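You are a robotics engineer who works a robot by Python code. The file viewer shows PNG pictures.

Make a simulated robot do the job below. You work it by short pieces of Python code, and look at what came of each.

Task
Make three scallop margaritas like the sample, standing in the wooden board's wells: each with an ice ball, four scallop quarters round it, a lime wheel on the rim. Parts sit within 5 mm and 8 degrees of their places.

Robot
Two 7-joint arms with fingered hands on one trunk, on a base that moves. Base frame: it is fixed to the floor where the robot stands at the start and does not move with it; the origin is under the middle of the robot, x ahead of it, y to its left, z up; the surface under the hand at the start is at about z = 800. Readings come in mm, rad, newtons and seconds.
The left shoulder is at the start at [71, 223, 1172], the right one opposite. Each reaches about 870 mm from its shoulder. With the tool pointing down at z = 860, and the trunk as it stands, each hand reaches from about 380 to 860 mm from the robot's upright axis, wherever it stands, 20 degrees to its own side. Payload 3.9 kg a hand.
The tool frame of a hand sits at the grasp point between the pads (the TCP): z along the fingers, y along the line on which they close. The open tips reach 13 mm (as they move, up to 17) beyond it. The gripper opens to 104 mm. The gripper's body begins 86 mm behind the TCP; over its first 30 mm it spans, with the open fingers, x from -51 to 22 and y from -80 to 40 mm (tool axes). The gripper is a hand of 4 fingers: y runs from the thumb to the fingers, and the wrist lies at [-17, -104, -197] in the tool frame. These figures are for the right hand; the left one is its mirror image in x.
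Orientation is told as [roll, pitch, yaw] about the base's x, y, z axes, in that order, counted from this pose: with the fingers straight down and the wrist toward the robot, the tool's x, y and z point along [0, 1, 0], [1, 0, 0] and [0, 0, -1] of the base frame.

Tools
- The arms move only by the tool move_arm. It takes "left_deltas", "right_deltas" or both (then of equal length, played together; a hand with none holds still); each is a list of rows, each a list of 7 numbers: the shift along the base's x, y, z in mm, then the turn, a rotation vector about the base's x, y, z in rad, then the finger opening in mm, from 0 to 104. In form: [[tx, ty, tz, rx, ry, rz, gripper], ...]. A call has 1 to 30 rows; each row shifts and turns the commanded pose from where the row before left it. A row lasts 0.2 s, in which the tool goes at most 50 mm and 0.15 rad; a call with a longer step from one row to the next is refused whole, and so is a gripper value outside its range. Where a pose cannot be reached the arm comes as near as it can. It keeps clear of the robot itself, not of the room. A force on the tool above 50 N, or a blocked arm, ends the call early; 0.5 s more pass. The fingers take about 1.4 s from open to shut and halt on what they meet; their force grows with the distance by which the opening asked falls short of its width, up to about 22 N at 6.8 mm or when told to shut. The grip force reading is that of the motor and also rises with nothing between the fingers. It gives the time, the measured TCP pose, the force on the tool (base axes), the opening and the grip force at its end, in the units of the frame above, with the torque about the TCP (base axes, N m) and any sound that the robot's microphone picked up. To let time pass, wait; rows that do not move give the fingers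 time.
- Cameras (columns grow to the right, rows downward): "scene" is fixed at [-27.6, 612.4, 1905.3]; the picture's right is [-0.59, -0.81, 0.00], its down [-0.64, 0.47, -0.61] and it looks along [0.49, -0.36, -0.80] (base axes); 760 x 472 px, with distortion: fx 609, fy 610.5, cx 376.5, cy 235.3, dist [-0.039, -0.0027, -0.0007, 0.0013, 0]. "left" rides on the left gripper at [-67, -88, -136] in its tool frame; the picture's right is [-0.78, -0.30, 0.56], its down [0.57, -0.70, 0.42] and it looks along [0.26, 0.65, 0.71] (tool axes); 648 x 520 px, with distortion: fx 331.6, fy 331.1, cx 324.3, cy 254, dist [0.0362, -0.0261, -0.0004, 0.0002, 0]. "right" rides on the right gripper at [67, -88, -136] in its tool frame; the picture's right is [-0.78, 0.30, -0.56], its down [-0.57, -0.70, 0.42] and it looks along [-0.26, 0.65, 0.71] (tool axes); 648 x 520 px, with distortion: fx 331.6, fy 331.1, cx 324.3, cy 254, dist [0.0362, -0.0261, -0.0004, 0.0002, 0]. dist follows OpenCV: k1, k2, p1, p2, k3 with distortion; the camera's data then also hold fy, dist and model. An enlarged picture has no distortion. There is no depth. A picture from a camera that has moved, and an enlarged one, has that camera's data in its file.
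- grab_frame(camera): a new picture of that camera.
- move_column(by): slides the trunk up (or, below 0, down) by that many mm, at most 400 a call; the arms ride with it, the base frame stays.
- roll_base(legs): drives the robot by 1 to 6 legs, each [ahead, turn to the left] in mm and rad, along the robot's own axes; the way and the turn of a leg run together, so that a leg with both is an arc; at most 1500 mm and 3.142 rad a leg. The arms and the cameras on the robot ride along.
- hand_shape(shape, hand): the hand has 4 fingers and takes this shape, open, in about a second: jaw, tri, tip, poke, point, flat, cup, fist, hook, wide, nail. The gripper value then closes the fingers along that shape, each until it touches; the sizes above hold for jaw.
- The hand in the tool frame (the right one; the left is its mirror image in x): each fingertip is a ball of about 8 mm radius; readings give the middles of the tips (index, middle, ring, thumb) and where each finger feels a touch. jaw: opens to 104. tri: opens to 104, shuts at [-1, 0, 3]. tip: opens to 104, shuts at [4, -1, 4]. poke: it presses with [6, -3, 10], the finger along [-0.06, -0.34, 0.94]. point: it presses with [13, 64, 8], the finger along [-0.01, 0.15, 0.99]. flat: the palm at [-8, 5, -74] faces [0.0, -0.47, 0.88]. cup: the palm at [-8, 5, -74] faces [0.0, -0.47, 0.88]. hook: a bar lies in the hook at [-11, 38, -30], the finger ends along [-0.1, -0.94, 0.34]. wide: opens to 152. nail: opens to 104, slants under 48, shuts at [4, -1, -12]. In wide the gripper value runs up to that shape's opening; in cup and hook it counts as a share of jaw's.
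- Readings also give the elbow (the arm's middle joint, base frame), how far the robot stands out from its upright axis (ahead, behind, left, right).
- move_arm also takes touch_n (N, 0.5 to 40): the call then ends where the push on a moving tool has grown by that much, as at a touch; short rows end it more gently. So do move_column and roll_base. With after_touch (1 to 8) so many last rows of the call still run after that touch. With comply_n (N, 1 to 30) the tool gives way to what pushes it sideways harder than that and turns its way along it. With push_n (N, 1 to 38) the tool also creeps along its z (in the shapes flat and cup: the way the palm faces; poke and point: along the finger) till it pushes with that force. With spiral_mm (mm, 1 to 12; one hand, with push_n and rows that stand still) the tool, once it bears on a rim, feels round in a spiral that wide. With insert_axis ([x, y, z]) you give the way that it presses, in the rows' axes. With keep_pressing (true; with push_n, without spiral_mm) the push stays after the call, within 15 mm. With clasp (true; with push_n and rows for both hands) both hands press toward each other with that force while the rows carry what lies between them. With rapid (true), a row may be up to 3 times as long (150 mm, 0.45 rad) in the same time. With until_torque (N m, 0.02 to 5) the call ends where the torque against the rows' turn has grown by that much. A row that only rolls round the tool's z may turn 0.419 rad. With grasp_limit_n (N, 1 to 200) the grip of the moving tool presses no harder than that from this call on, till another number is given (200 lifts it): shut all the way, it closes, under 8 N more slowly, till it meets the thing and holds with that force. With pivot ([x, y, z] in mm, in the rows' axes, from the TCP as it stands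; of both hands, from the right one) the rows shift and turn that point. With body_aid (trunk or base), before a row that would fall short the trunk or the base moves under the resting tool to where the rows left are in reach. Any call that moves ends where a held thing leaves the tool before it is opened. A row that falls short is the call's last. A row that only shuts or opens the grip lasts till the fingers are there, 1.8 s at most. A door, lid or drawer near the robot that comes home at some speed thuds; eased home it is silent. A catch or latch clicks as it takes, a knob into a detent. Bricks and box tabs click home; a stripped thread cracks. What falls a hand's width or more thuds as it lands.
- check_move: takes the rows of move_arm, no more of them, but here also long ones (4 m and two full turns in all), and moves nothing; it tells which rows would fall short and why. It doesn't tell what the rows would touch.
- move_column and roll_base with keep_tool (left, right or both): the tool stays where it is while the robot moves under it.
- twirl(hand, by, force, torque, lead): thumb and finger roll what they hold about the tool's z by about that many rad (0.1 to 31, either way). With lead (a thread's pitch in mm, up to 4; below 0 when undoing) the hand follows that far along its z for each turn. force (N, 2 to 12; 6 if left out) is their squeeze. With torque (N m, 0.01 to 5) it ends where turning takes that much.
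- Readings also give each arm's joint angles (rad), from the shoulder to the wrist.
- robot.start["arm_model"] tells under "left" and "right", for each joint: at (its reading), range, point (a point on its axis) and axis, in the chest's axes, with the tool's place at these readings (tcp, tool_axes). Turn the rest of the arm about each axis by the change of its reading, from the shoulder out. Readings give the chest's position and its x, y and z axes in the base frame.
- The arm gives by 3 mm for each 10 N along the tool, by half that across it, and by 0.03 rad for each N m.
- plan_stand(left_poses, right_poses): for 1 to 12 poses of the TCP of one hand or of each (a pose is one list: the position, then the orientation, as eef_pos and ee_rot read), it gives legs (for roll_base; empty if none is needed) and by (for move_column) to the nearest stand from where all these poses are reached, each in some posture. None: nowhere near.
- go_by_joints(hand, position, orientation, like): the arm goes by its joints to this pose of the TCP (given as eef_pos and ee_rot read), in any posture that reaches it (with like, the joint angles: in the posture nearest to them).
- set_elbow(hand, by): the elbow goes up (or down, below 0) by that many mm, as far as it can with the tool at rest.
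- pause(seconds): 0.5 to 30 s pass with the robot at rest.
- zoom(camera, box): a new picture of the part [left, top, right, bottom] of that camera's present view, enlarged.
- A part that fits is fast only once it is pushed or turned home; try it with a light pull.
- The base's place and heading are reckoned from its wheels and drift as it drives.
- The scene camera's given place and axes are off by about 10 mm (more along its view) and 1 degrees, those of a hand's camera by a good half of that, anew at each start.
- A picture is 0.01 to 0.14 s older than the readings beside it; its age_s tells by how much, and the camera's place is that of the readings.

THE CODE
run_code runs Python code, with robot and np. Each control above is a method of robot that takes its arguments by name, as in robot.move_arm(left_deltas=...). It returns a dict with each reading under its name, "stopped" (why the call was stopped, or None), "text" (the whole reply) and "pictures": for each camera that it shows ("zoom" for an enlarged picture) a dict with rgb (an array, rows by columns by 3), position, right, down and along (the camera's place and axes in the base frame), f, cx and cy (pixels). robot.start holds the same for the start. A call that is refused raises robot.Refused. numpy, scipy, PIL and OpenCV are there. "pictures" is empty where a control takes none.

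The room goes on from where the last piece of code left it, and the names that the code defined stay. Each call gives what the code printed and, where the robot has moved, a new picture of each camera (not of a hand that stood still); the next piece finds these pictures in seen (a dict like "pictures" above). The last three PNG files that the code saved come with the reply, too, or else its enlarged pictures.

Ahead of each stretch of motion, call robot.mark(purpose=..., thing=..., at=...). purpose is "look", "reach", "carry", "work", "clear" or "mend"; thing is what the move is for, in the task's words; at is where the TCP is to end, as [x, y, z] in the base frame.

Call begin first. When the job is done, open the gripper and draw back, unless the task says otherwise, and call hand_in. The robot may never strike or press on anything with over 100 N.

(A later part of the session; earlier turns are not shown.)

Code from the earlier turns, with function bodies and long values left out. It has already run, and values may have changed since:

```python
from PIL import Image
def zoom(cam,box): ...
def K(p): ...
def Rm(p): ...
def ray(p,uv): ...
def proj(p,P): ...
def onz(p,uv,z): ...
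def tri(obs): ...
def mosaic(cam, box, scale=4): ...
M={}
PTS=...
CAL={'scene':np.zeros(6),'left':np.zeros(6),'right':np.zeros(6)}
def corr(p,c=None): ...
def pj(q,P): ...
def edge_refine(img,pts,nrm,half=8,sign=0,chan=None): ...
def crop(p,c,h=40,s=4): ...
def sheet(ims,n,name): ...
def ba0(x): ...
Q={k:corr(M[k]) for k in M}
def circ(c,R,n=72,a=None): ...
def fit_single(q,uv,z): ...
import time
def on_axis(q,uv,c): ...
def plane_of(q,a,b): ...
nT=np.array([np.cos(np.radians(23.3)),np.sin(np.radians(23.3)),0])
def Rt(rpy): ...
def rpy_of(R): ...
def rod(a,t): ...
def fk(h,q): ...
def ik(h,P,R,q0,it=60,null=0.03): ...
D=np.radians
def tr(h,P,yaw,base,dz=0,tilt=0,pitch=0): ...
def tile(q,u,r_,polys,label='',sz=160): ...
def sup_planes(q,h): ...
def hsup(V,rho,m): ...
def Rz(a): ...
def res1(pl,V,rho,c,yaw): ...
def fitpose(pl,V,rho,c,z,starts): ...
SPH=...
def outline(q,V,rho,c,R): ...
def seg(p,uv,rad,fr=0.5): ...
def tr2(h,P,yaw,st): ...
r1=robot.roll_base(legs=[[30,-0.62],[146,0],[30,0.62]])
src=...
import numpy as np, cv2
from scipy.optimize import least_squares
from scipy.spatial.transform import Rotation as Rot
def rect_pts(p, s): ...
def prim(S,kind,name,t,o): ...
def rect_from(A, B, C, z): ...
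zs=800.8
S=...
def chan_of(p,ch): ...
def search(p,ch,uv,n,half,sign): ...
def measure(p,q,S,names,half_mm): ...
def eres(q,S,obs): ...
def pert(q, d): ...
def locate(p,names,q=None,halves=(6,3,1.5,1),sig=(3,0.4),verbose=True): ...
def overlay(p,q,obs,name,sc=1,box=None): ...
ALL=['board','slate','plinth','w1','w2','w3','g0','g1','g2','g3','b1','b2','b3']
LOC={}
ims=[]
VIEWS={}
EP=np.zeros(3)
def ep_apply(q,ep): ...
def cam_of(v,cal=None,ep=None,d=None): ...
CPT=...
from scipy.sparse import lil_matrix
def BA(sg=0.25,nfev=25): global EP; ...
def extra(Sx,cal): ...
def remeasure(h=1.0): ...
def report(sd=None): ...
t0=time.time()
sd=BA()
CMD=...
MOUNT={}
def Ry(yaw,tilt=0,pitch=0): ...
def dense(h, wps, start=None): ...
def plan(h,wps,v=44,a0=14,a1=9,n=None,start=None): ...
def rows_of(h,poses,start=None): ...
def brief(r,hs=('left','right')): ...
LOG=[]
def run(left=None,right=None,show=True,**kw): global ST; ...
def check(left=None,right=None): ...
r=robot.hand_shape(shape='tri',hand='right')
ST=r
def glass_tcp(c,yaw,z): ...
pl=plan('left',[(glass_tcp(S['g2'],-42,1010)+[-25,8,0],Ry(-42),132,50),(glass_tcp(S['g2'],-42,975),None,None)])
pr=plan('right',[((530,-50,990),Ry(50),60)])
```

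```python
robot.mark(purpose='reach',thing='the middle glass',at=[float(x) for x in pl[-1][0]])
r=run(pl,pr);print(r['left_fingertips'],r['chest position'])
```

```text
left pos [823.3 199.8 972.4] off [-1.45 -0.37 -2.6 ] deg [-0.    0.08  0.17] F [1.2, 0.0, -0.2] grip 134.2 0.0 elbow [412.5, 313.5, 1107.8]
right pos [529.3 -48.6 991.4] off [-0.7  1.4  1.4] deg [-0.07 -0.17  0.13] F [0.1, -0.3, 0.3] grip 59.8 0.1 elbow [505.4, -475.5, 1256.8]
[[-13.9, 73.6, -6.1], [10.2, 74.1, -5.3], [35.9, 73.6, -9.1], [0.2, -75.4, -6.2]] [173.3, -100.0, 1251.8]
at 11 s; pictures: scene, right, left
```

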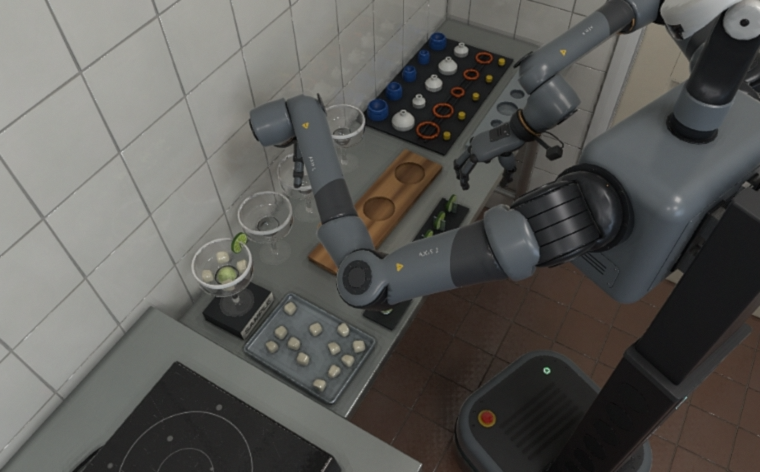

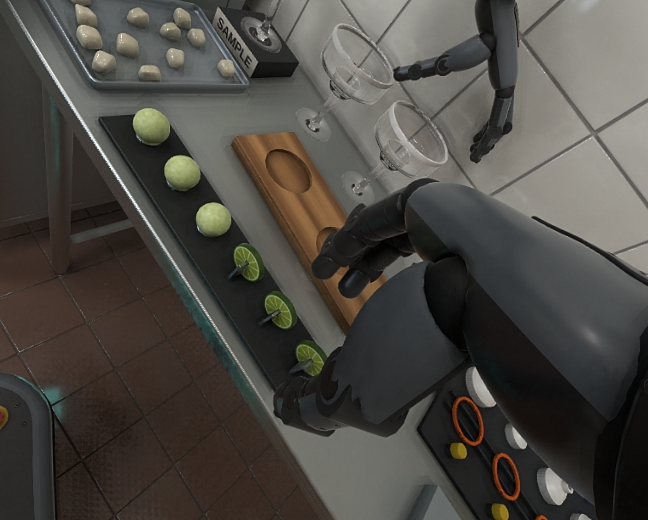

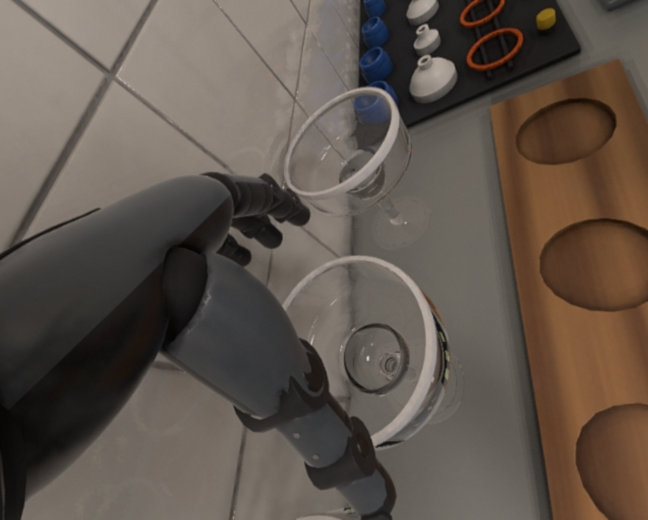

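```python
def fuse(p,h,st,cmd=None,wc=1.0):
    mp,mR=MOUNT[h]
    Rc=Rm(p).T@mR; Pc=np.array(p['position'])-Rc@mp
    Ps=[Pc,np.array(st[h+'_eef_pos'])];Rs=[Rc,Rt(st[h+'_ee_rot'])];w=[1,1]
    if cmd is not None: Ps.append(cmd[0]);Rs.append(cmd[1]);w.append(wc)
    P=np.average(Ps,0,w);R=Rot.from_matrix(np.array(Rs)).mean(w).as_matrix()
    p['tcp']=(P,R);p['tcps']=np.array(Ps);p['position']=P+R@mp;p['right'],p['down'],p['along']=mR@R.T
    return p
fuse(M['l'],'left',robot.start);fuse(M['r'],'right',robot.start);fuse(M['l1'],'left',r1);fuse(M['r1'],'right',r1)
def snap(key,cam,box,scale=2,wc=1.0):
    p=mosaic(cam,box,scale);p['epoch']=1
    if cam!='scene':
        fuse(p,cam,ST,CMD[cam],wc);p['cmd']=[CMD[cam][0].copy(),CMD[cam][1].copy()];p['tips']=np.array(ST[cam+'_fingertips'])
    M[key]=p;return p
def addview(key,names,halves=(6,3,1.5,1)):
    q,obs=locate(M[key],names,halves=halves)
    VIEWS[key]=dict(p=M[key],names=names,d=np.zeros(6),obs=obs,sp=1.0);return q,obs
def tcp_from(q,h):
    # TCP pose in the world from a located hand camera
    mp,mR=MOUNT[h];m=corr(dict(position=mp,right=mR[0],down=mR[1],along=mR[2],cam=h))
    R=Rm(q).T@Rm(m);return q['position']-R@m['position'],R
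for v in VIEWS.values():
    v['names']=[n for n in v['names'] if n!='slate'];v['obs']=[o for o in v['obs'] if o[1]!='slate']
snap('l2','left',[260,0,648,520],2);snap('r2','right',[20,0,540,390],3)
print(M['l2']['tcps'],M['r2']['tcps'])
a=addview('l2',['board','w1','w2','w3','g2','g3']);b=addview('r2',['board','w1','g1','g2','b1','b2','b3'])
BA(0.5);remeasure();sd=BA();report(sd)
Image.fromarray(M['r2']['rgb'][:700,800:]).save('a.png')
print(tcp_from(cam_of(VIEWS['l2']),'left')[0]-CMD['left'][0])
```

```text
[[824.04 200.58 973.32]
 [823.3  199.8  972.4 ]
 [824.75 200.17 975.  ]] [[528.1  -48.04 990.48]
 [529.3  -48.6  991.4 ]
 [530.   -50.   990.  ]]
numpy/_core/fromnumeric.py:3860: RuntimeWarning: Mean of empty slice.
  return _methods._mean(a, axis=axis, dtype=dtype,
numpy/_core/_methods.py:144: RuntimeWarning: invalid value encountered in scalar divide
  ret = ret.dtype.type(ret / rcount)
Traceback (most recent call last):
  File "code23", line 17, in addview
    q,obs=locate(M[key],names,halves=halves)
          ~~~~~~^^^^^^^^^^^^^^^^^^^^^^^^^^^^
  File "code19", line 97, in locate
    obs=measure(p,pert(q0,d),S,names,h)
  File "code19", line 83, in measure
    m,st=search(p,ch,uv,n,max(2.,half_mm*ppm),sg); k=st>th
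         ~~~~~~^^^^^^^^^^^^^^^^^^^^^^^^^^^^^^^^^^
  File "code19", line 46, in search
    v=cv2.remap(g,xy[...,0],xy[...,1],cv2.INTER_LINEAR,borderMode=cv2.BORDER_CONSTANT,borderValue=np.nan)
cv2.error: OpenCV(4.12.0) /io/opencv/modules/imgproc/src/imgwarp.cpp:1703: error: (-215:Assertion failed) !_map1.empty() in function 'remap'
at 11 s; pictures: 099_zoom.png, 100_zoom.png, 101_zoom.png
```

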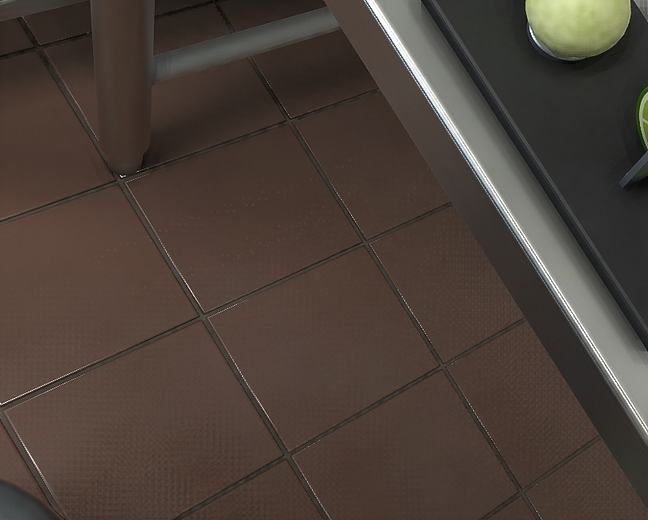

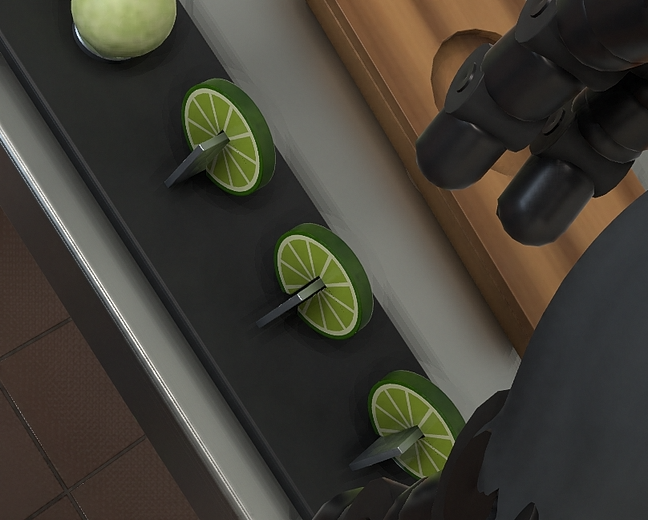

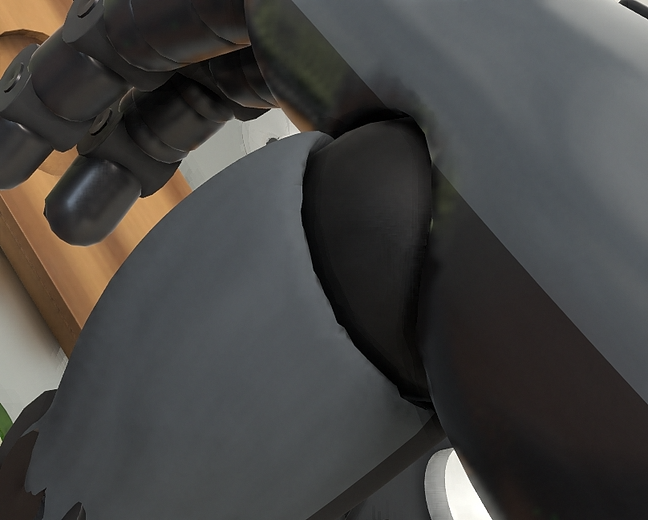

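```python
_search=search
def search(p,ch,uv,n,half,sign):
    if len(uv)==0 or not np.isfinite(half): return uv,np.zeros(len(uv))
    return _search(p,ch,uv,n,half,sign)
import warnings; warnings.filterwarnings('ignore')
def tiny(): Image.fromarray(np.zeros((8,8,3),np.uint8)).save('t.png')
a=addview('l2',['board','w1','w2','w3','g2','g3']);b=addview('r2',['board','w1','g1','g2','b1','b2','b3'])
BA(0.5);remeasure();sd=BA();report(sd)
ql2,qr2=cam_of(VIEWS['l2']),cam_of(VIEWS['r2'])
P,R=tcp_from(ql2,'left');print(P-CMD['left'][0])
def draw_tips(im,q,P,R,tips,col=(255,0,0)):
    for t in tips:
        c=P+R@np.array(t);h=cv2.convexHull(pj(q,c+SPH*8).astype(np.float32))[:,0]
        cv2.polylines(im,[(h*16).astype(np.int32)],True,col,1,cv2.LINE_AA,4)
    return im
im=draw_tips(M['r2']['rgb'].copy(),qr2,P,R,ST['left_fingertips'])
Image.fromarray(im[:620,880:]).save('a.png')
im=draw_tips(M['l2']['rgb'].copy(),ql2,P,R,ST['left_fingertips'])
Image.fromarray(im[300:,:420]).save('b.png')
```

```text
locate left [-1.45  0.03  1.23  0.13  0.05 -0.07] n 264 med 0.05
locate right [-0.07  2.99  0.08  0.05  0.03 -0.02] n 322 med 0.08
board [724.87  77.25 -70.9  399.9  109.83 812.91]; slate [563.99  85.84 -67.24 369.74  71.   796.32]; plinth [692.87 468.84 -65.32 108.93  99.61 826.95]; w1 [680.62 204.87]; w2 [724.78  77.25]; w3 [768.92 -50.33]; Rw [37.67]; g0 [692.89 469.12 972.58]; g1 [776.4  331.79 940.58]; g2 [830.49 204.01 940.64]; g3 [908.46  48.06 940.73]; rim [56.08 52.83  7.38]; b1 [503.94 225.97 822.82]; b2 [527.99 168.83 822.84]; b3 [552.03 111.69 822.82]; Rb [17.97]; 
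{'scene': array([-0.89,  2.36,  3.68,  0.53, -0.68,  1.37]), 'left': array([ 1.71, -0.02,  1.38,  0.3 ,  0.26,  0.23]), 'right': array([ 1.55, -2.63, -0.6 , -0.1 ,  0.04,  0.4 ])} [-0.43  3.58  0.09]
sd [1.48 1.54] 3.030788962119168 {'scene': array([3.64, 2.4 , 4.92, 0.03, 0.13, 0.16]), 'left': array([2.13, 2.03, 2.3 , 0.14, 0.12, 0.17]), 'right': array([1.86, 1.68, 2.14, 0.14, 0.13, 0.16])}
s [-0. -0. -0. -0.  0. -0.] 0.06; l [ 0.18 -0.14 -0.46  0.02 -0.06  0.02] 0.04; r [-0.2   0.39  0.06  0.03  0.03 -0.  ] 0.05; l1 [-0.09  0.09  0.16 -0.03 -0.03  0.  ] 0.05; r1 [ 0.26 -0.53  0.28 -0.03  0.04 -0.06] 0.05; s1 [ 0. -0. -0. -0.  0. -0.] 0.06; l2 [-0.01 -0.01  0.08  0.1   0.05 -0.02] 0.05; r2 [-0.04  0.17 -0.05  0.04  0.01  0.02] 0.07; [-0.7   0.   -1.26]
at 11 s; pictures: a.png, b.png
```

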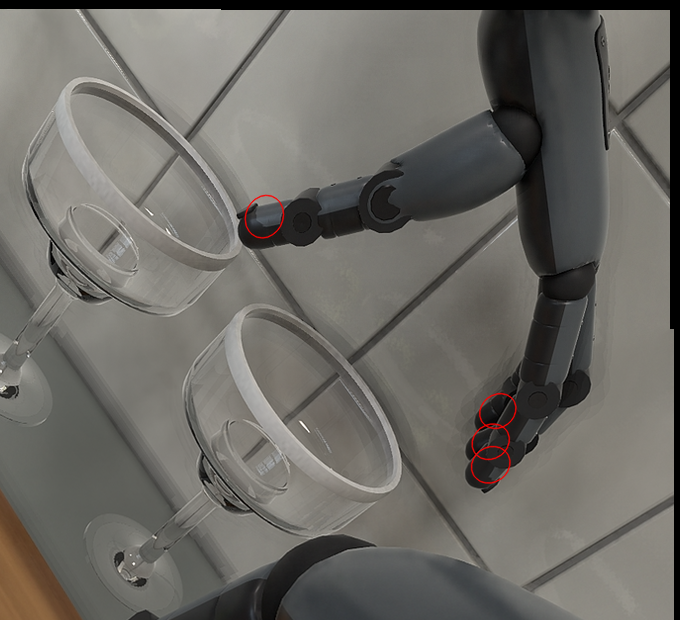

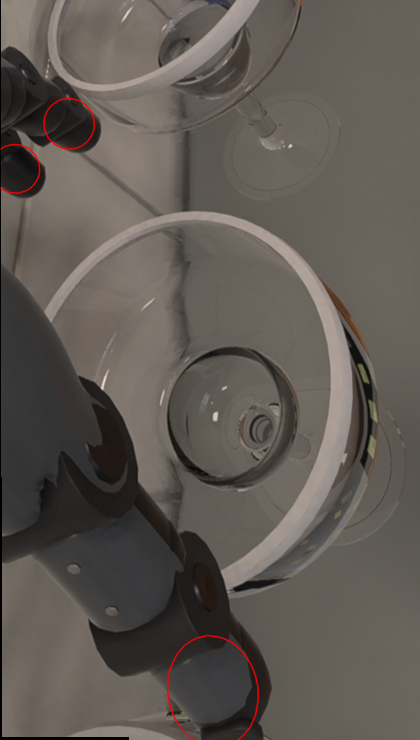

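```python
def totool(X,P,R): return R.T@(np.array(X)-P)
def on_toolx(q,uv,x,P,R):
    r=R.T@ray(q,uv)[0];o=totool(q['position'],P,R);return o+r*(x-o[0])/r[0]
X,e=tri([(qr2,(1182,219)),(ql2,(205,883))]);print('thumb dip',totool(X,P,R),e)
# rectify the right camera's view onto the hand's side plane
def rectify(q,P,R,x,ylim=(-110,110),zlim=(-130,40),s=4):
    yy,zz=np.meshgrid(np.arange(*ylim,1/s),np.arange(*zlim,1/s))
    W=np.c_[np.full(yy.size,x),yy.ravel(),zz.ravel()]@R.T+P
    uv=pj(q,W).reshape(*yy.shape,2).astype(np.float32)
    im=cv2.remap(q['rgb'],uv[...,0],uv[...,1],cv2.INTER_LINEAR)
    im=np.clip((im/255.)**0.7*255,0,255).astype(np.uint8)
    for y in range(int(np.ceil(ylim[0]/20))*20,ylim[1],20):
        cv2.line(im,((y-ylim[0])*s,0),((y-ylim[0])*s,im.shape[0]),(0,120,255),1);cv2.putText(im,str(y),((y-ylim[0])*s+2,12),0,.4,(255,255,0))
    for z in range(int(np.ceil(zlim[0]/20))*20,zlim[1],20):
        cv2.line(im,(0,(z-zlim[0])*s),(im.shape[1],(z-zlim[0])*s),(0,120,255),1);cv2.putText(im,str(z),(2,(z-zlim[0])*s-2),0,.4,(255,255,0))
    return im
print('right cam in left tool frame',totool(qr2['position'],P,R))
a=rectify(qr2,P,R,0,(-110,0));b=rectify(qr2,P,R,-13,(0,110))
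Image.fromarray(np.hstack([a,b])).save('a.png')
```

```text
thumb dip [-12.06 -63.59 -19.87] [0.6, 0.6]
right cam in left tool frame [-471.21 -117.67 -155.37]
at 11 s; pictures: a.png
```

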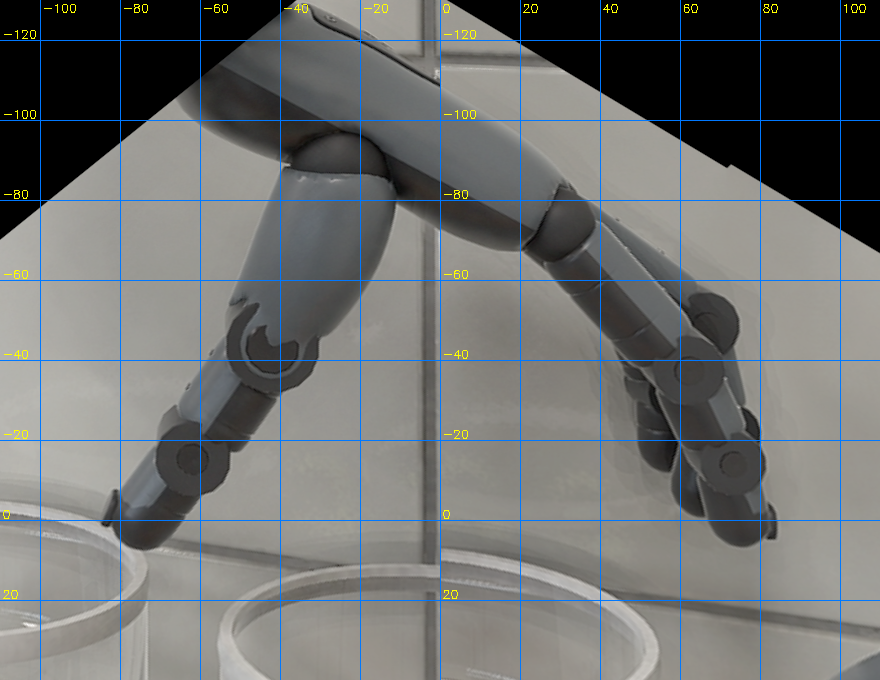

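```python
def glass_tcp(c,yaw,z): return np.r_[c[:2]-(Ry(yaw)@[5.5,2.5,0])[:2],z]
OFF={'left':np.array([-0.5,0,-1.0]),'right':np.zeros(3)}   # true minus commanded
g=glass_tcp(S['g2'],-42,S['g2'][2]-11.5)-OFF['left']
robot.mark(purpose='reach',thing='the middle glass',at=[float(x) for x in g])
pl=plan('left',[(g+[0,0,25],None,132,10),(g,None,130)],v=20,a0=8,a1=5)
pl+=[(g,pl[-1][1],w) for w in(126,122,118,114,108,100)]
r=run(pl,grasp_limit_n=12);print(r['text'][:900])
snap('r3','right',[300,0,540,220],3);Image.fromarray(M['r3']['rgb']).save('a.png')
```

```text
left pos [825.7 200.8 929.7] off [ 0.25 -0.8  -0.44] deg [0.2  0.05 0.23] F [1.2, 1.3, 2.8] grip 113.8 12.1 elbow [406.8, 307.5, 1094.2]
t: 14.6
left_eef_pos: [825.7, 200.8, 929.7]
left_ee_rot: [0.002, 0.003, -0.729]
left_force: [1.2, 1.3, 2.8]
left_mean force: [-0.33, 0.05, 0.71]
left_wrist_torque: [0.02, 0.07, 0.02]
left_grip_width: 113.8
left_grip_force: 12.1
left_shape: wide
left_fingertips: [[-12.9, 63.8, 0.9], [10.8, 64.2, 0.9], [35.4, 59.8, 0.1], [0.2, -61.5, 0.1]]
left_touch: [[-12.1, 55.0, -15.8], [10.0, 58.0, 0.0], -, [1.3, -54.1, -12.0]]
left_joint angles: [0.527, 0.792, -0.314, 1.477, 1.166, -1.183, -0.449]
left_elbow: [406.8, 307.5, 1094.2]
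right_eef_pos: [529.1, -48.6, 991.8]
right_ee_rot: [-0.003, -0.001, 0.875]
right_force: [0.0, -0.1, -0.3]
right_mean force: [-0.24, -0.04, 0.0]
right_wrist_torque: [0.01, -0.02, 0.01]
right_grip_width: 59.8
right_grip_force: 0.0
right_shape: tri
right_fingertips: [[9.5, 38.3, 3.8], [-11.1, 38.3, 4.0], [-29.7, -7.2, -54.7], [0.5, -39.8, 2.0]]
right_joint angles: [1.321, 0.9
at 15 s; pictures: scene, left, a.png
```

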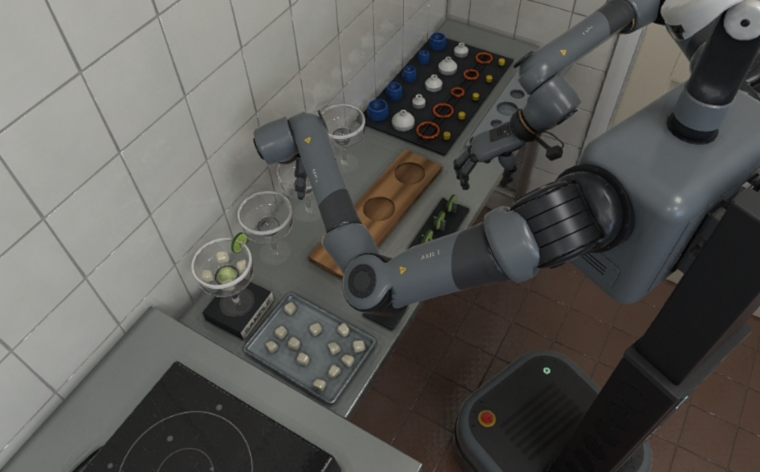

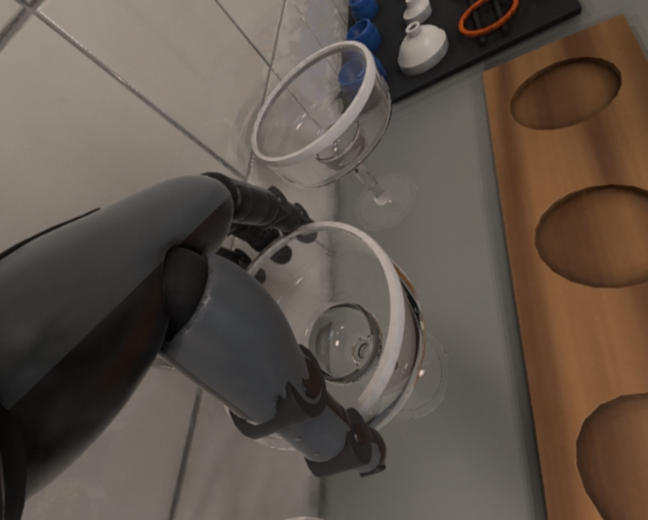

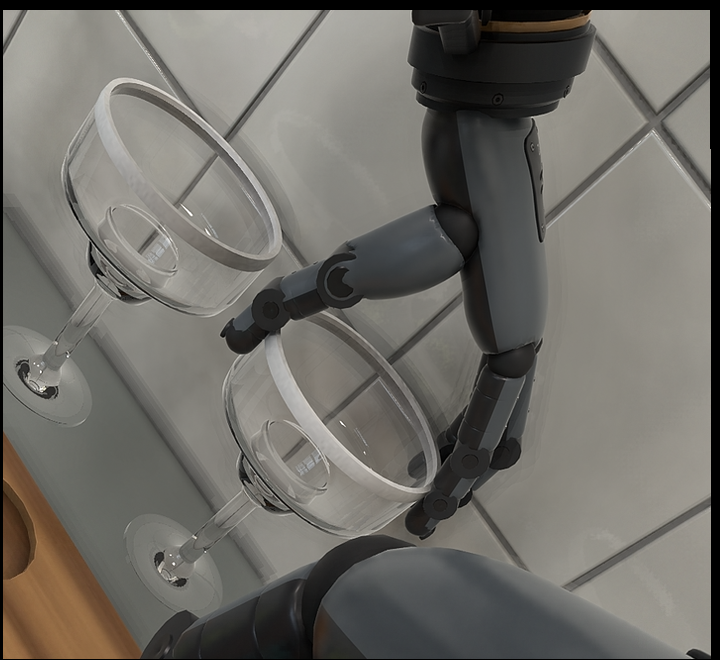

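```python
robot.mark(purpose='carry',thing='the middle glass',at=[720,76,940])
pl=plan('left',[(g+[0,0,35],None,100,15),(g+[-14,-12,45],None,100)],v=18,a0=4,a1=6)
r=run(pl);print(r['left_touch'],r['left_fingertips'])
snap('r3','right',[270,0,540,250],3);Image.fromarray(M['r3']['rgb']).save('a.png')
```

```text
left pos [811.4 190.5 974.1] off [-0.05  0.9  -1.04] deg [0.12 0.05 0.17] F [-0.6, -0.4, -2.2] grip 111.7 11.8 elbow [405.5, 317.2, 1096.5]
[[-12.3, 54.7, -13.8], [10.0, 58.7, 0.4], None, [0.0, -52.6, -13.6]] [[-13.4, 65.8, -0.3], [10.8, 64.2, 0.9], [35.4, 59.8, 0.1], [0.1, -60.3, -0.6]]
at 16 s; pictures: scene, left, a.png
```

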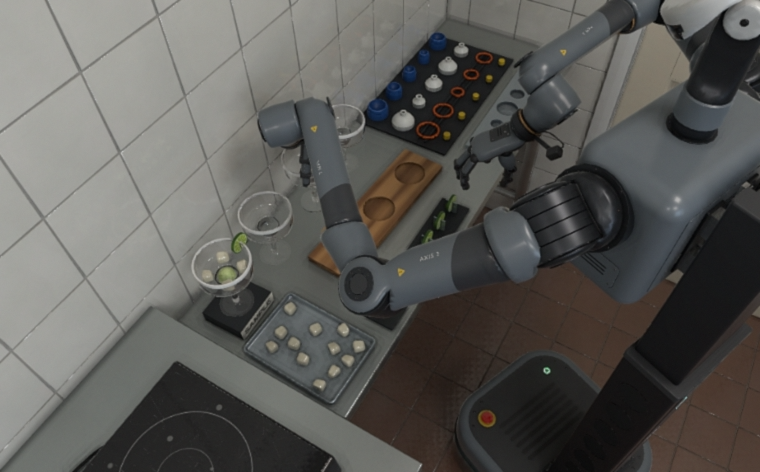

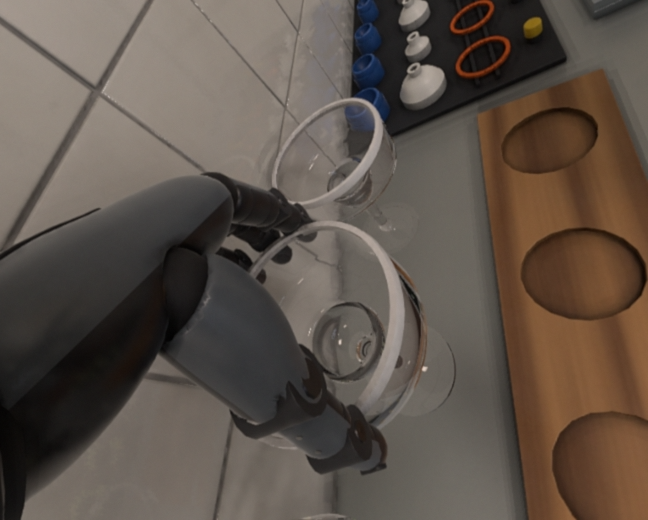

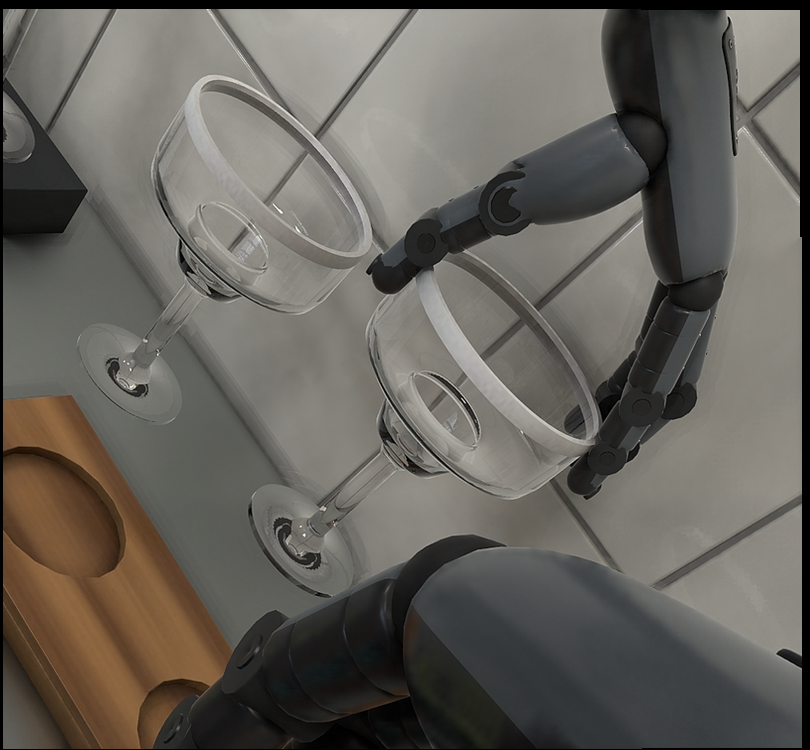

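```python
_prim=prim
def prim(S,kind,name,t,o):
    P=_prim(S,kind,name,t,o)
    if kind in('ro','ri','rb') and len(S[name])==5:
        c=S[name];P=(P-c[:3])@Rot.from_rotvec(np.radians([c[3],c[4],0])).as_matrix().T+c[:3]
    return P
def fit_obj(views,name,x0,halves=(4,2.5,1.5,1,0.7),sig=None):
    S2=dict(S);S2[name]=np.array(x0,float);x0=S2[name].copy();sig=np.array([5,5,5,3,3][:len(x0)] if sig is None else sig)
    for h in halves:
        obs=[measure(q,q,S2,[name],h) for q in views]
        def f(x): return np.concatenate([eres(q,{**S2,name:x},o)/(h/4) for q,o in zip(views,obs)]+[(x-x0)/sig])
        r=least_squares(f,S2[name],loss='cauchy');S2[name]=r.x
    print('fit',name,r.x,[(len(e),np.median(np.abs(e)).round(2)) for e in [eres(q,S2,o) for q,o in zip(views,obs)]])
    return r.x
def axis_of(x): return Rot.from_rotvec(np.radians([x[3],x[4],0])).as_matrix()[:,2]
def same_cam(p,q): return {**p,**{k:q[k] for k in('position','right','down','along')}}
def poly(im,q,P,col=(255,0,0),closed=True): cv2.polylines(im,[(pj(q,P)*16).astype(np.int32)],closed,col,1,cv2.LINE_AA,4)
snap('l3','left',[220,0,648,520],2)
addview('l3',['board','w1','w2','w3','g3']);ql3=locate(M['l3'],['board','w1','w2','w3','g3'])[0]
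qr3=locate(M['r3'],['g1'],q=same_cam(M['r3'],qr2),halves=(1.5,1),sig=(0.5,0.05))[0]
x=fit_obj([ql3,qr3],'gh',np.r_[S['g2']+[-14,-12,44],0,0])
P,R=tcp_from(ql3,'left');print('tcp off',P-CMD['left'][0],'rim in tool',totool(x[:3],P,R))
ims=[]
for q in(ql3,qr3):
    im=q['rgb'].copy();Rg=Rot.from_rotvec(np.radians([x[3],x[4],0])).as_matrix()
    poly(im,q,circ([0,0,0],S['rim'][0])@Rg.T+x[:3]);poly(im,q,circ([0,0,-141],35.5)@Rg.T+x[:3],(0,255,0))
    c=pj(q,x[:3]-Rg[:,2]*141)[0];ims.append(tile({'rgb':im},c,130,[],'',520))
sheet(ims,2,'a.png')
```

```text
locate left [ 1.24  0.04 -1.05  0.06 -0.08  0.  ] n 207 med 0.05
locate left [ 1.24  0.04 -1.05  0.06 -0.08  0.  ] n 207 med 0.05
locate right [ 0.13 -0.99 -0.08 -0.01  0.01 -0.02] n 81 med 0.05
fit gh [819.34 193.19 982.93  -1.33   1.34] [(55, np.float64(0.07)), (86, np.float64(0.06))]
tcp off [ 1.17  0.9  -1.6 ] rim in tool [ 6.51  3.18 -9.37]
at 16 s; pictures: a.png
```

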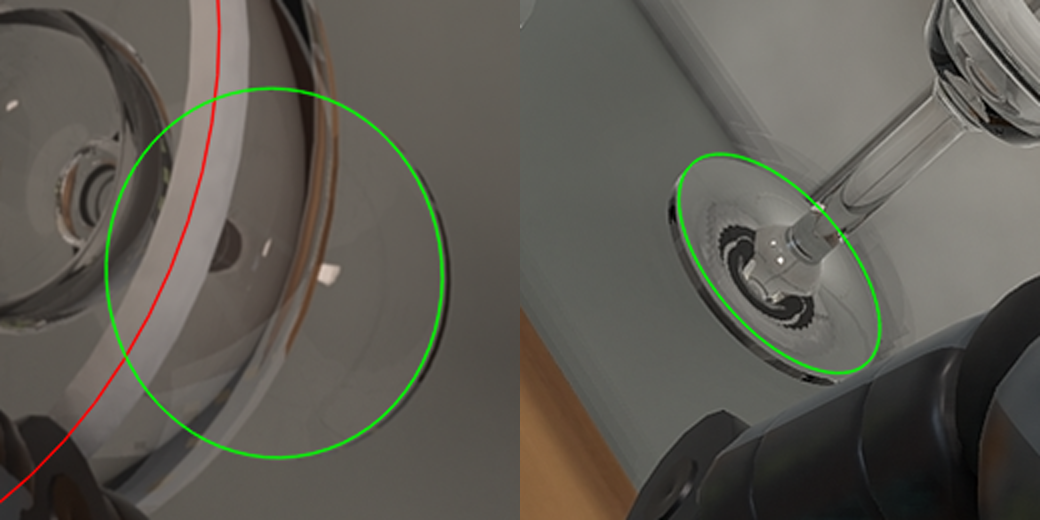

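```python
HG=145.
def held(x,P,R): return totool(x[:3],P,R),R.T@axis_of(x)
def align(a,b):
    v=np.cross(a,b);s=np.linalg.norm(v);return Rot.from_rotvec(v/max(s,1e-12)*np.arctan2(s,a@b)).as_matrix()
def glass_move(x,P,R,target,dyaw=0):
    # commanded pose that takes the held glass (pose x, true TCP P,R) upright with its rim centre to target
    dR=Rz(D(dyaw))@align(axis_of(x),np.array([0,0,1.]))
    Pn=np.array(target)+dR@(P-x[:3]);return CMD['left'][0]+Pn-P,dR@CMD['left'][1]
Pn,Rn=glass_move(x,P,R,np.r_[S['w2'],S['board'][5]+HG+7])
robot.mark(purpose='carry',thing='the middle glass',at=[float(v) for v in Pn-[0,0,14]])
pl=plan('left',[(Pn+[0,0,17],Rn,100,25),(Pn,None,100)],v=28,a0=6,a1=5)
r=run(pl)
def look_glass(key,x0,names,rq=None,rnames=('b1','b2','b3','g1')):
    snap('l'+key,'left',[220,0,648,520],2);snap('r'+key,'right',[100,0,540,330],2);snap('s'+key,'scene',[270,90,460,280],4)
    addview('l'+key,names);ql=locate(M['l'+key],names,verbose=False)[0]
    qr=locate(M['r'+key],list(rnames)+['board'],q=same_cam(M['r'+key],qr2),halves=(2.5,1.5,1),sig=(1,0.1))[0]
    qs=corr(M['s'+key])
    x=fit_obj([ql,qr,qs],'gh',x0);P,R=tcp_from(ql,'left');foot=x[:3]-axis_of(x)*HG
    print('tcp off',P-CMD['left'][0],'foot',foot)
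    return x,P,R,foot,(ql,qr,qs)
def show_foot(x,qq,w):
    ims=[]
    for q in qq:
        im=q['rgb'].copy();Rg=Rot.from_rotvec(np.radians([x[3],x[4],0])).as_matrix()
        poly(im,q,circ([0,0,-HG+3],36)@Rg.T+x[:3],(0,255,0));poly(im,q,circ(np.r_[S[w],S['board'][5]],S['Rw'][0]),(255,0,0))
        c=pj(q,x[:3]-Rg[:,2]*141)[0];rr=int(60*q['f']/((x[:3]-[0,0,141]-q['position'])@q['along']));ims.append(tile({'rgb':im},c,rr,[],'',380))
    sheet(ims,3,'a.png')
x,P,R,foot,qq=look_glass('4',np.r_[S['w2'],S['board'][5]+HG+7,0,0],['board','w3','b3','b2']);print(foot[:2]-S['w2']);show_foot(x,qq,'w2')
```

```text
left pos [715.6  73.6 955.8] off [-1.52 -0.28 -1.12] deg [0.16 0.08 0.12] F [0.6, -0.4, -1.6] grip 111.7 12.3 elbow [350.5, 317.2, 1061.4]
locate left [-0.44 -0.53 -0.17  0.12  0.15 -0.  ] n 46 med 0.06
locate right [ 0.34 -0.55 -0.2  -0.    0.04 -0.05] n 216 med 0.09
fit gh [722.41  76.35 965.16  -0.7    0.69] [(59, np.float64(0.08)), (29, np.float64(0.16)), (39, np.float64(0.19))]
tcp off [-1.4  -0.41 -0.49] foot [720.67  74.58 820.18]
[-4.11 -2.67]
at 19 s; pictures: scene, left, a.png
```

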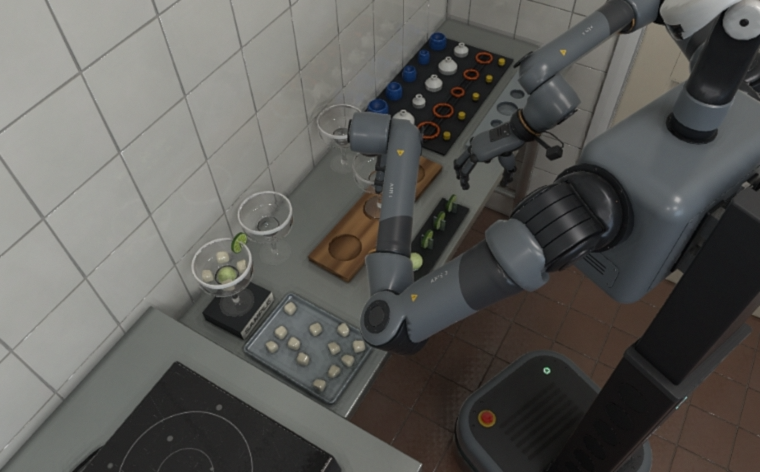

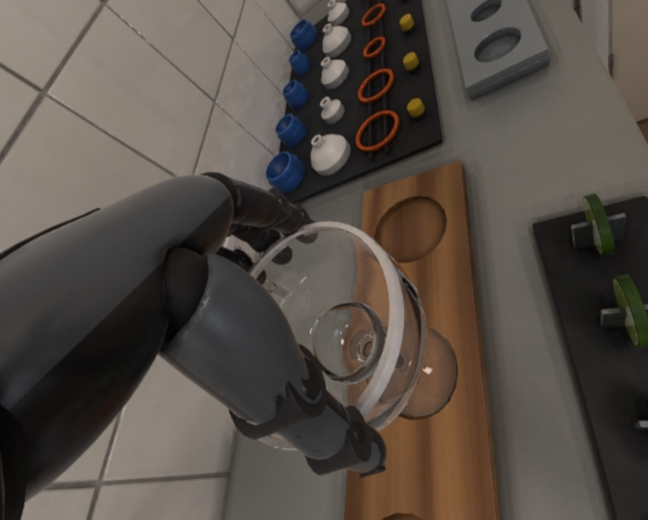

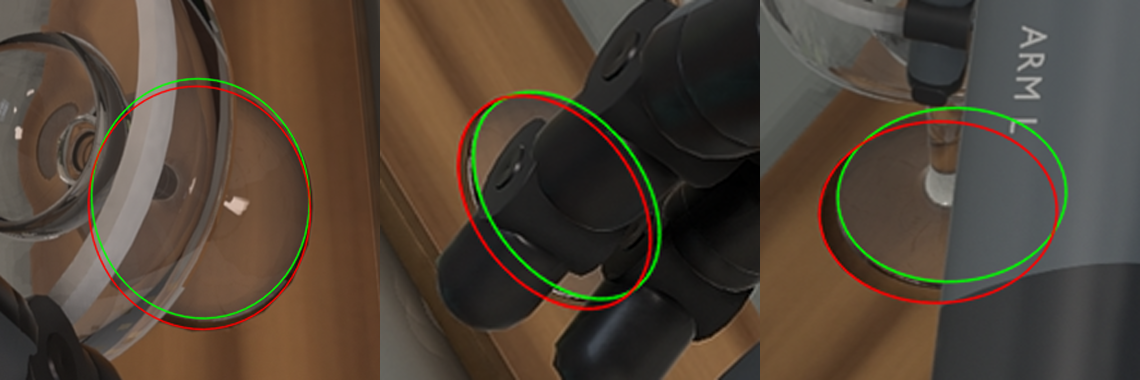

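```python
Pn,Rn=glass_move(x,P,R,np.r_[S['w2'],S['board'][5]+HG+3])
pl=[(Pn+[0,0,1.5],Rn,100),(Pn,Rn,100)]+[(Pn-[0,0,d],Rn,100) for d in(2,4,6,8,10,12,14)]
r=run(pl,touch_n=2.5);print(Pn[2]-r['left_eef_pos'][2],r['left_touch'])
x,P,R,foot,qq=look_glass('5',np.r_[S['w2'],S['board'][5]+HG-6,0,0],['board','w3','b3','b2']);print(foot[:2]-S['w2']);show_foot(x,qq,'w2')
```

```text
left pos [719.   74.2 943.3] off [0. 0. 0.] deg [0. 0. 0.] F [0.0, -0.1, -1.4] grip 111.7 11.8 elbow [346.0, 314.5, 1057.6]
STOPPED stopped in row 8 (left hand): the force on the tool changed by as much as was asked; the commanded pose now lies on the row's line, as far along as the tool got
9.26019368547395 [[-12.1, 54.8, -14.2], [9.9, 57.2, 1.0], None, [-0.1, -53.0, -13.9]]
locate left [-0.31  0.39  0.47  0.08  0.11  0.02] n 46 med 0.07
locate right [ 0.36 -0.43 -0.39 -0.01  0.06 -0.04] n 216 med 0.08
fit gh [724.63  77.59 952.63  -0.25   0.04] [(59, np.float64(0.06)), (29, np.float64(0.38)), (39, np.float64(0.15))]
tcp off [-0.85  0.78  0.67] foot [724.54  76.96 807.63]
[-0.24 -0.29]
at 21 s; pictures: scene, left, a.png
```

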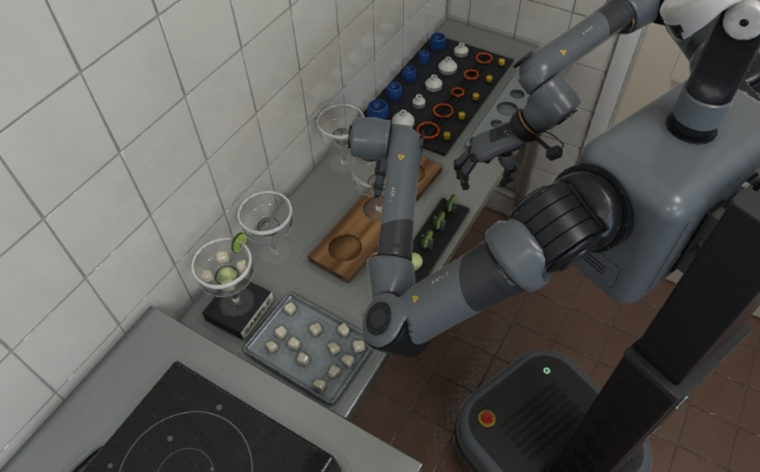

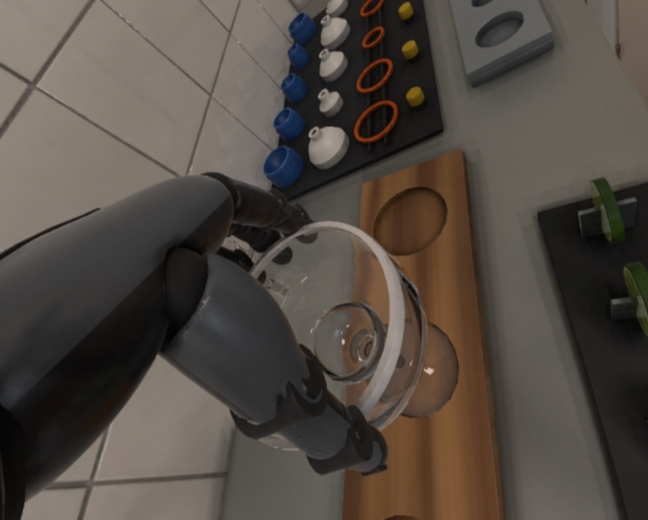

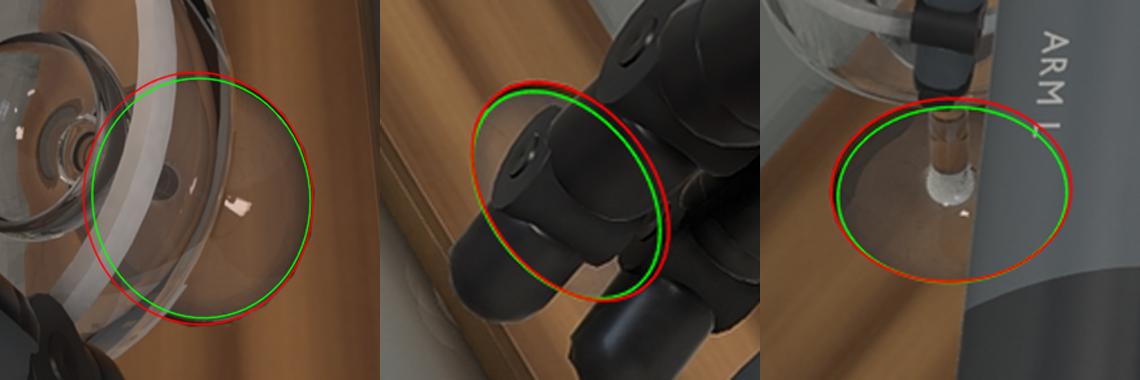

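```python
NW=925.
def follow(h,poses,q=None):
    q=np.array(ST[h+'_joint angles']) if q is None else q;ch=np.array([173.5,-99.5,ST['chest position'][2]]);out=[]
    for p in poses:
        q,e,mg,pts=ik(h,p[0]-ch,p[1],q,it=12,null=0.01);_,_,pts,axs=fk(h,q);out.append((q,e,mg,pts+ch,axs))
    return out
def arm_pts(pts,axs):
    a=np.linspace(0,6.283,12,endpoint=False);u=np.cross(axs[5],[0.1,0.2,1]);u/=np.linalg.norm(u);v=np.cross(axs[5],u)
    s=np.sign((pts[4]-pts[5])@axs[5])
    return np.concatenate([pts[5]+axs[5]*s*d+45*(np.cos(a)[:,None]*u+np.sin(a)[:,None]*v) for d in(-47,0,100)])
def audit(h,poses):
    F=follow(h,poses)
    print('ik err %.1f margin %.2f'%(max(f[1] for f in F),min(f[2] for f in F)),'wrist-wall %.0f'%min(NW-(arm_pts(f[3],f[4])@nT).max() for f in F),'wrist zmin %.0f'%min(arm_pts(f[3],f[4])[:,2].min() for f in F),'elbow zmin %.0f'%min(f[3][3][2] for f in F),'q',F[-1][0])
def glass_grip(c,Rg): return np.array(c)-Rg@[0.5,2.5,-10.5]
P0,R0c=CMD['left'][0].copy(),CMD['left'][1].copy()
Rg=Ry(-58,6);g=glass_grip(S['g3'],Rg)-np.array([0.3,0,-1.2])
rel=[(P0,R0c,w) for w in(112,119,127,134)]
pl=rel+plan('left',[(P0+[0,0,50],None,134,30),(g+[-8,0,62],Rg,134,30),(g+[0,0,24],None,132)],start=rel[-1],v=40,a0=8,a1=7)
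audit('left',pl);audit('left',pl+[(g,Rg,130)]);check(pl)
```

```text
ik err 0.0 margin 0.40 wrist-wall 27 wrist zmin 1089 elbow zmin 1059 q [ 0.95  0.55 -0.61  1.1   1.2  -1.12 -0.63]
ik err 0.0 margin 0.40 wrist-wall 27 wrist zmin 1072 elbow zmin 1059 q [ 0.94  0.53 -0.62  1.06  1.2  -1.08 -0.66]
16 rows: every row is in reach
left fingertips at the last pose, as now bent (base frame): [[929.0, -9.0, 955.0], [950.0, 2.0, 957.0], [968.0, 18.0, 960.0], [875.0, 103.0, 957.0]]
at 21 s; pictures: scene
```

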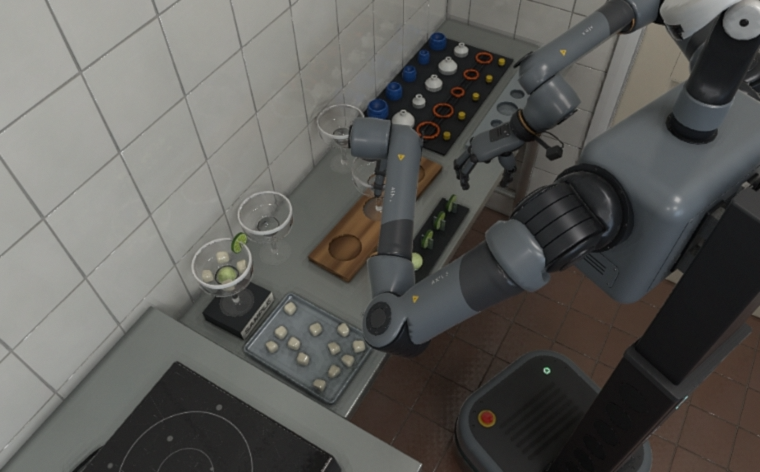

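```python
robot.mark(purpose='clear',thing='the middle glass',at=[float(v) for v in P0+[0,0,50]])
run(pl[:4],show=False)
robot.mark(purpose='reach',thing='the right-hand glass',at=[float(v) for v in g])
r=run(pl[4:])
S['G2']=np.r_[S['w2'],952.6]
_measure=measure
def measure(p,q,S,names,h):
    out=[]
    for n in names:
        if n[0]=='G': out+=[(o[0],n)+o[2:] for o in _measure(p,q,{**S,'gx':S[n]},['gx'],h)]
        else: out+=_measure(p,q,S,[n],h)
    return out
snap('l6','left',[220,0,648,520],2);snap('s6','scene',[270,90,460,280],4)
q6,_=addview('l6',['board','w3','g3'])
P,R=tcp_from(q6,'left');print('tcp off',P-CMD['left'][0])
S['G2']=fit_obj([corr(M['s6'])],'G2',S['G2'],sig=[2,2,0.5]);tiny()
```

```text
left pos [908.2  51.4 956. ] off [0.85 0.9  0.57] deg [-0.01 -0.09 -0.1 ] F [-0.3, 0.2, -0.4] grip 133.8 0.1 elbow [507.1, 211.5, 1135.3]
locate left [-0.02 -1.24  1.01  0.01 -0.08 -0.05] n 89 med 0.05
tcp off [ 0.14 -0.46  1.6 ]
fit G2 [724.16  77.6  952.61] [(30, np.float64(0.05))]
at 25 s; pictures: scene, left, t.png
```

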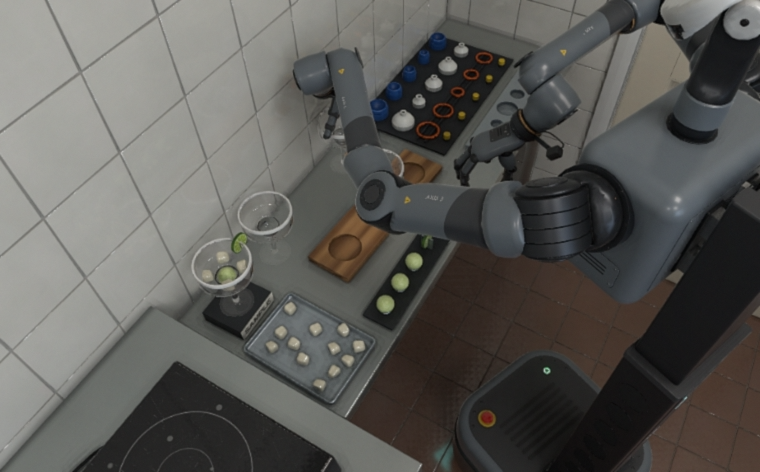

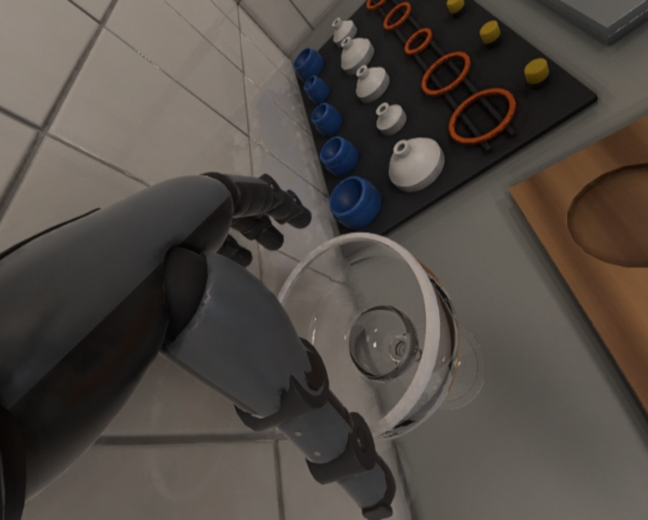

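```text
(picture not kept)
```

```python
def grasp_glass(c,Rg,off):
    g=glass_grip(c,Rg)-off
    pl=plan('left',[(g,Rg,130)],v=14,a0=8,a1=5)+[(g,Rg,w) for w in(126,122,118,114,108,100,100)]
    r=run(pl,grasp_limit_n=12);print(r['left_touch']);return g,r
g,r=grasp_glass(S['g3'],Rg,P-CMD['left'][0])
ok=r['left_grip_force']>8 and r['left_touch'][3] is not None
if ok:
    Rn=Ry(-28,6);Pn=glass_grip(np.r_[S['w3'],S['board'][5]+HG+14],Rn)+[0,0,1.5]
    robot.mark(purpose='carry',thing='the right-hand glass',at=[float(v) for v in Pn-[0,0,21]])
    pl=plan('left',[(g+[0,0,48],None,100,24),(Pn+[0,0,18],Rn,100,25),(Pn,None,100)],v=28,a0=4,a1=5)
    audit('left',pl);r=run(pl);print(r['left_touch'])
    x,P,R,foot,qq=look_glass('7',np.r_[S['w3'],S['board'][5]+HG+14,0,0],['board'],rnames=('b1','b2','b3','g1','G2'));print(foot[:2]-S['w3']);show_foot(x,qq,'w3')
```

```text
left pos [907.3  49.4 929.9] off [-0.2  -1.56  1.27] deg [ 0.04 -0.06 -0.1 ] F [0.2, 1.2, 1.5] grip 117.0 12.6 elbow [504.8, 205.5, 1124.7]
[[-11.0, 55.9, -15.2], [11.5, 56.8, 0.0], None, [0.3, -53.2, -7.6]]
ik err 0.0 margin 0.63 wrist-wall 26 wrist zmin 1073 elbow zmin 1061 q [ 0.62  0.55 -0.75  1.88  0.45 -1.33  0.5 ]
left pos [767.4 -48.2 963.6] off [0.4  0.43 0.68] deg [ 0.01 -0.01  0.15] F [1.1, 0.2, -2.0] grip 114.4 12.4 elbow [434.4, 225.4, 1051.2]
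[[-11.1, 55.8, -14.1], [10.6, 57.5, 1.2], None, [-0.9, -53.4, -10.7]]
locate left [-3.14 -1.   -1.16 -0.06  0.07  0.  ] n 14 med 0.03
locate right [ 0.51 -0.26 -0.36 -0.02  0.03 -0.03] n 207 med 0.11
fit gh [774.38 -51.76 965.66   1.15   0.13] [(45, np.float64(0.36)), (9, np.float64(0.78)), (80, np.float64(0.32))]
tcp off [-3.08 -0.93  0.08] foot [774.06 -48.83 820.69]
[5.13 1.5 ]
at 32 s; pictures: scene, left, a.png
```

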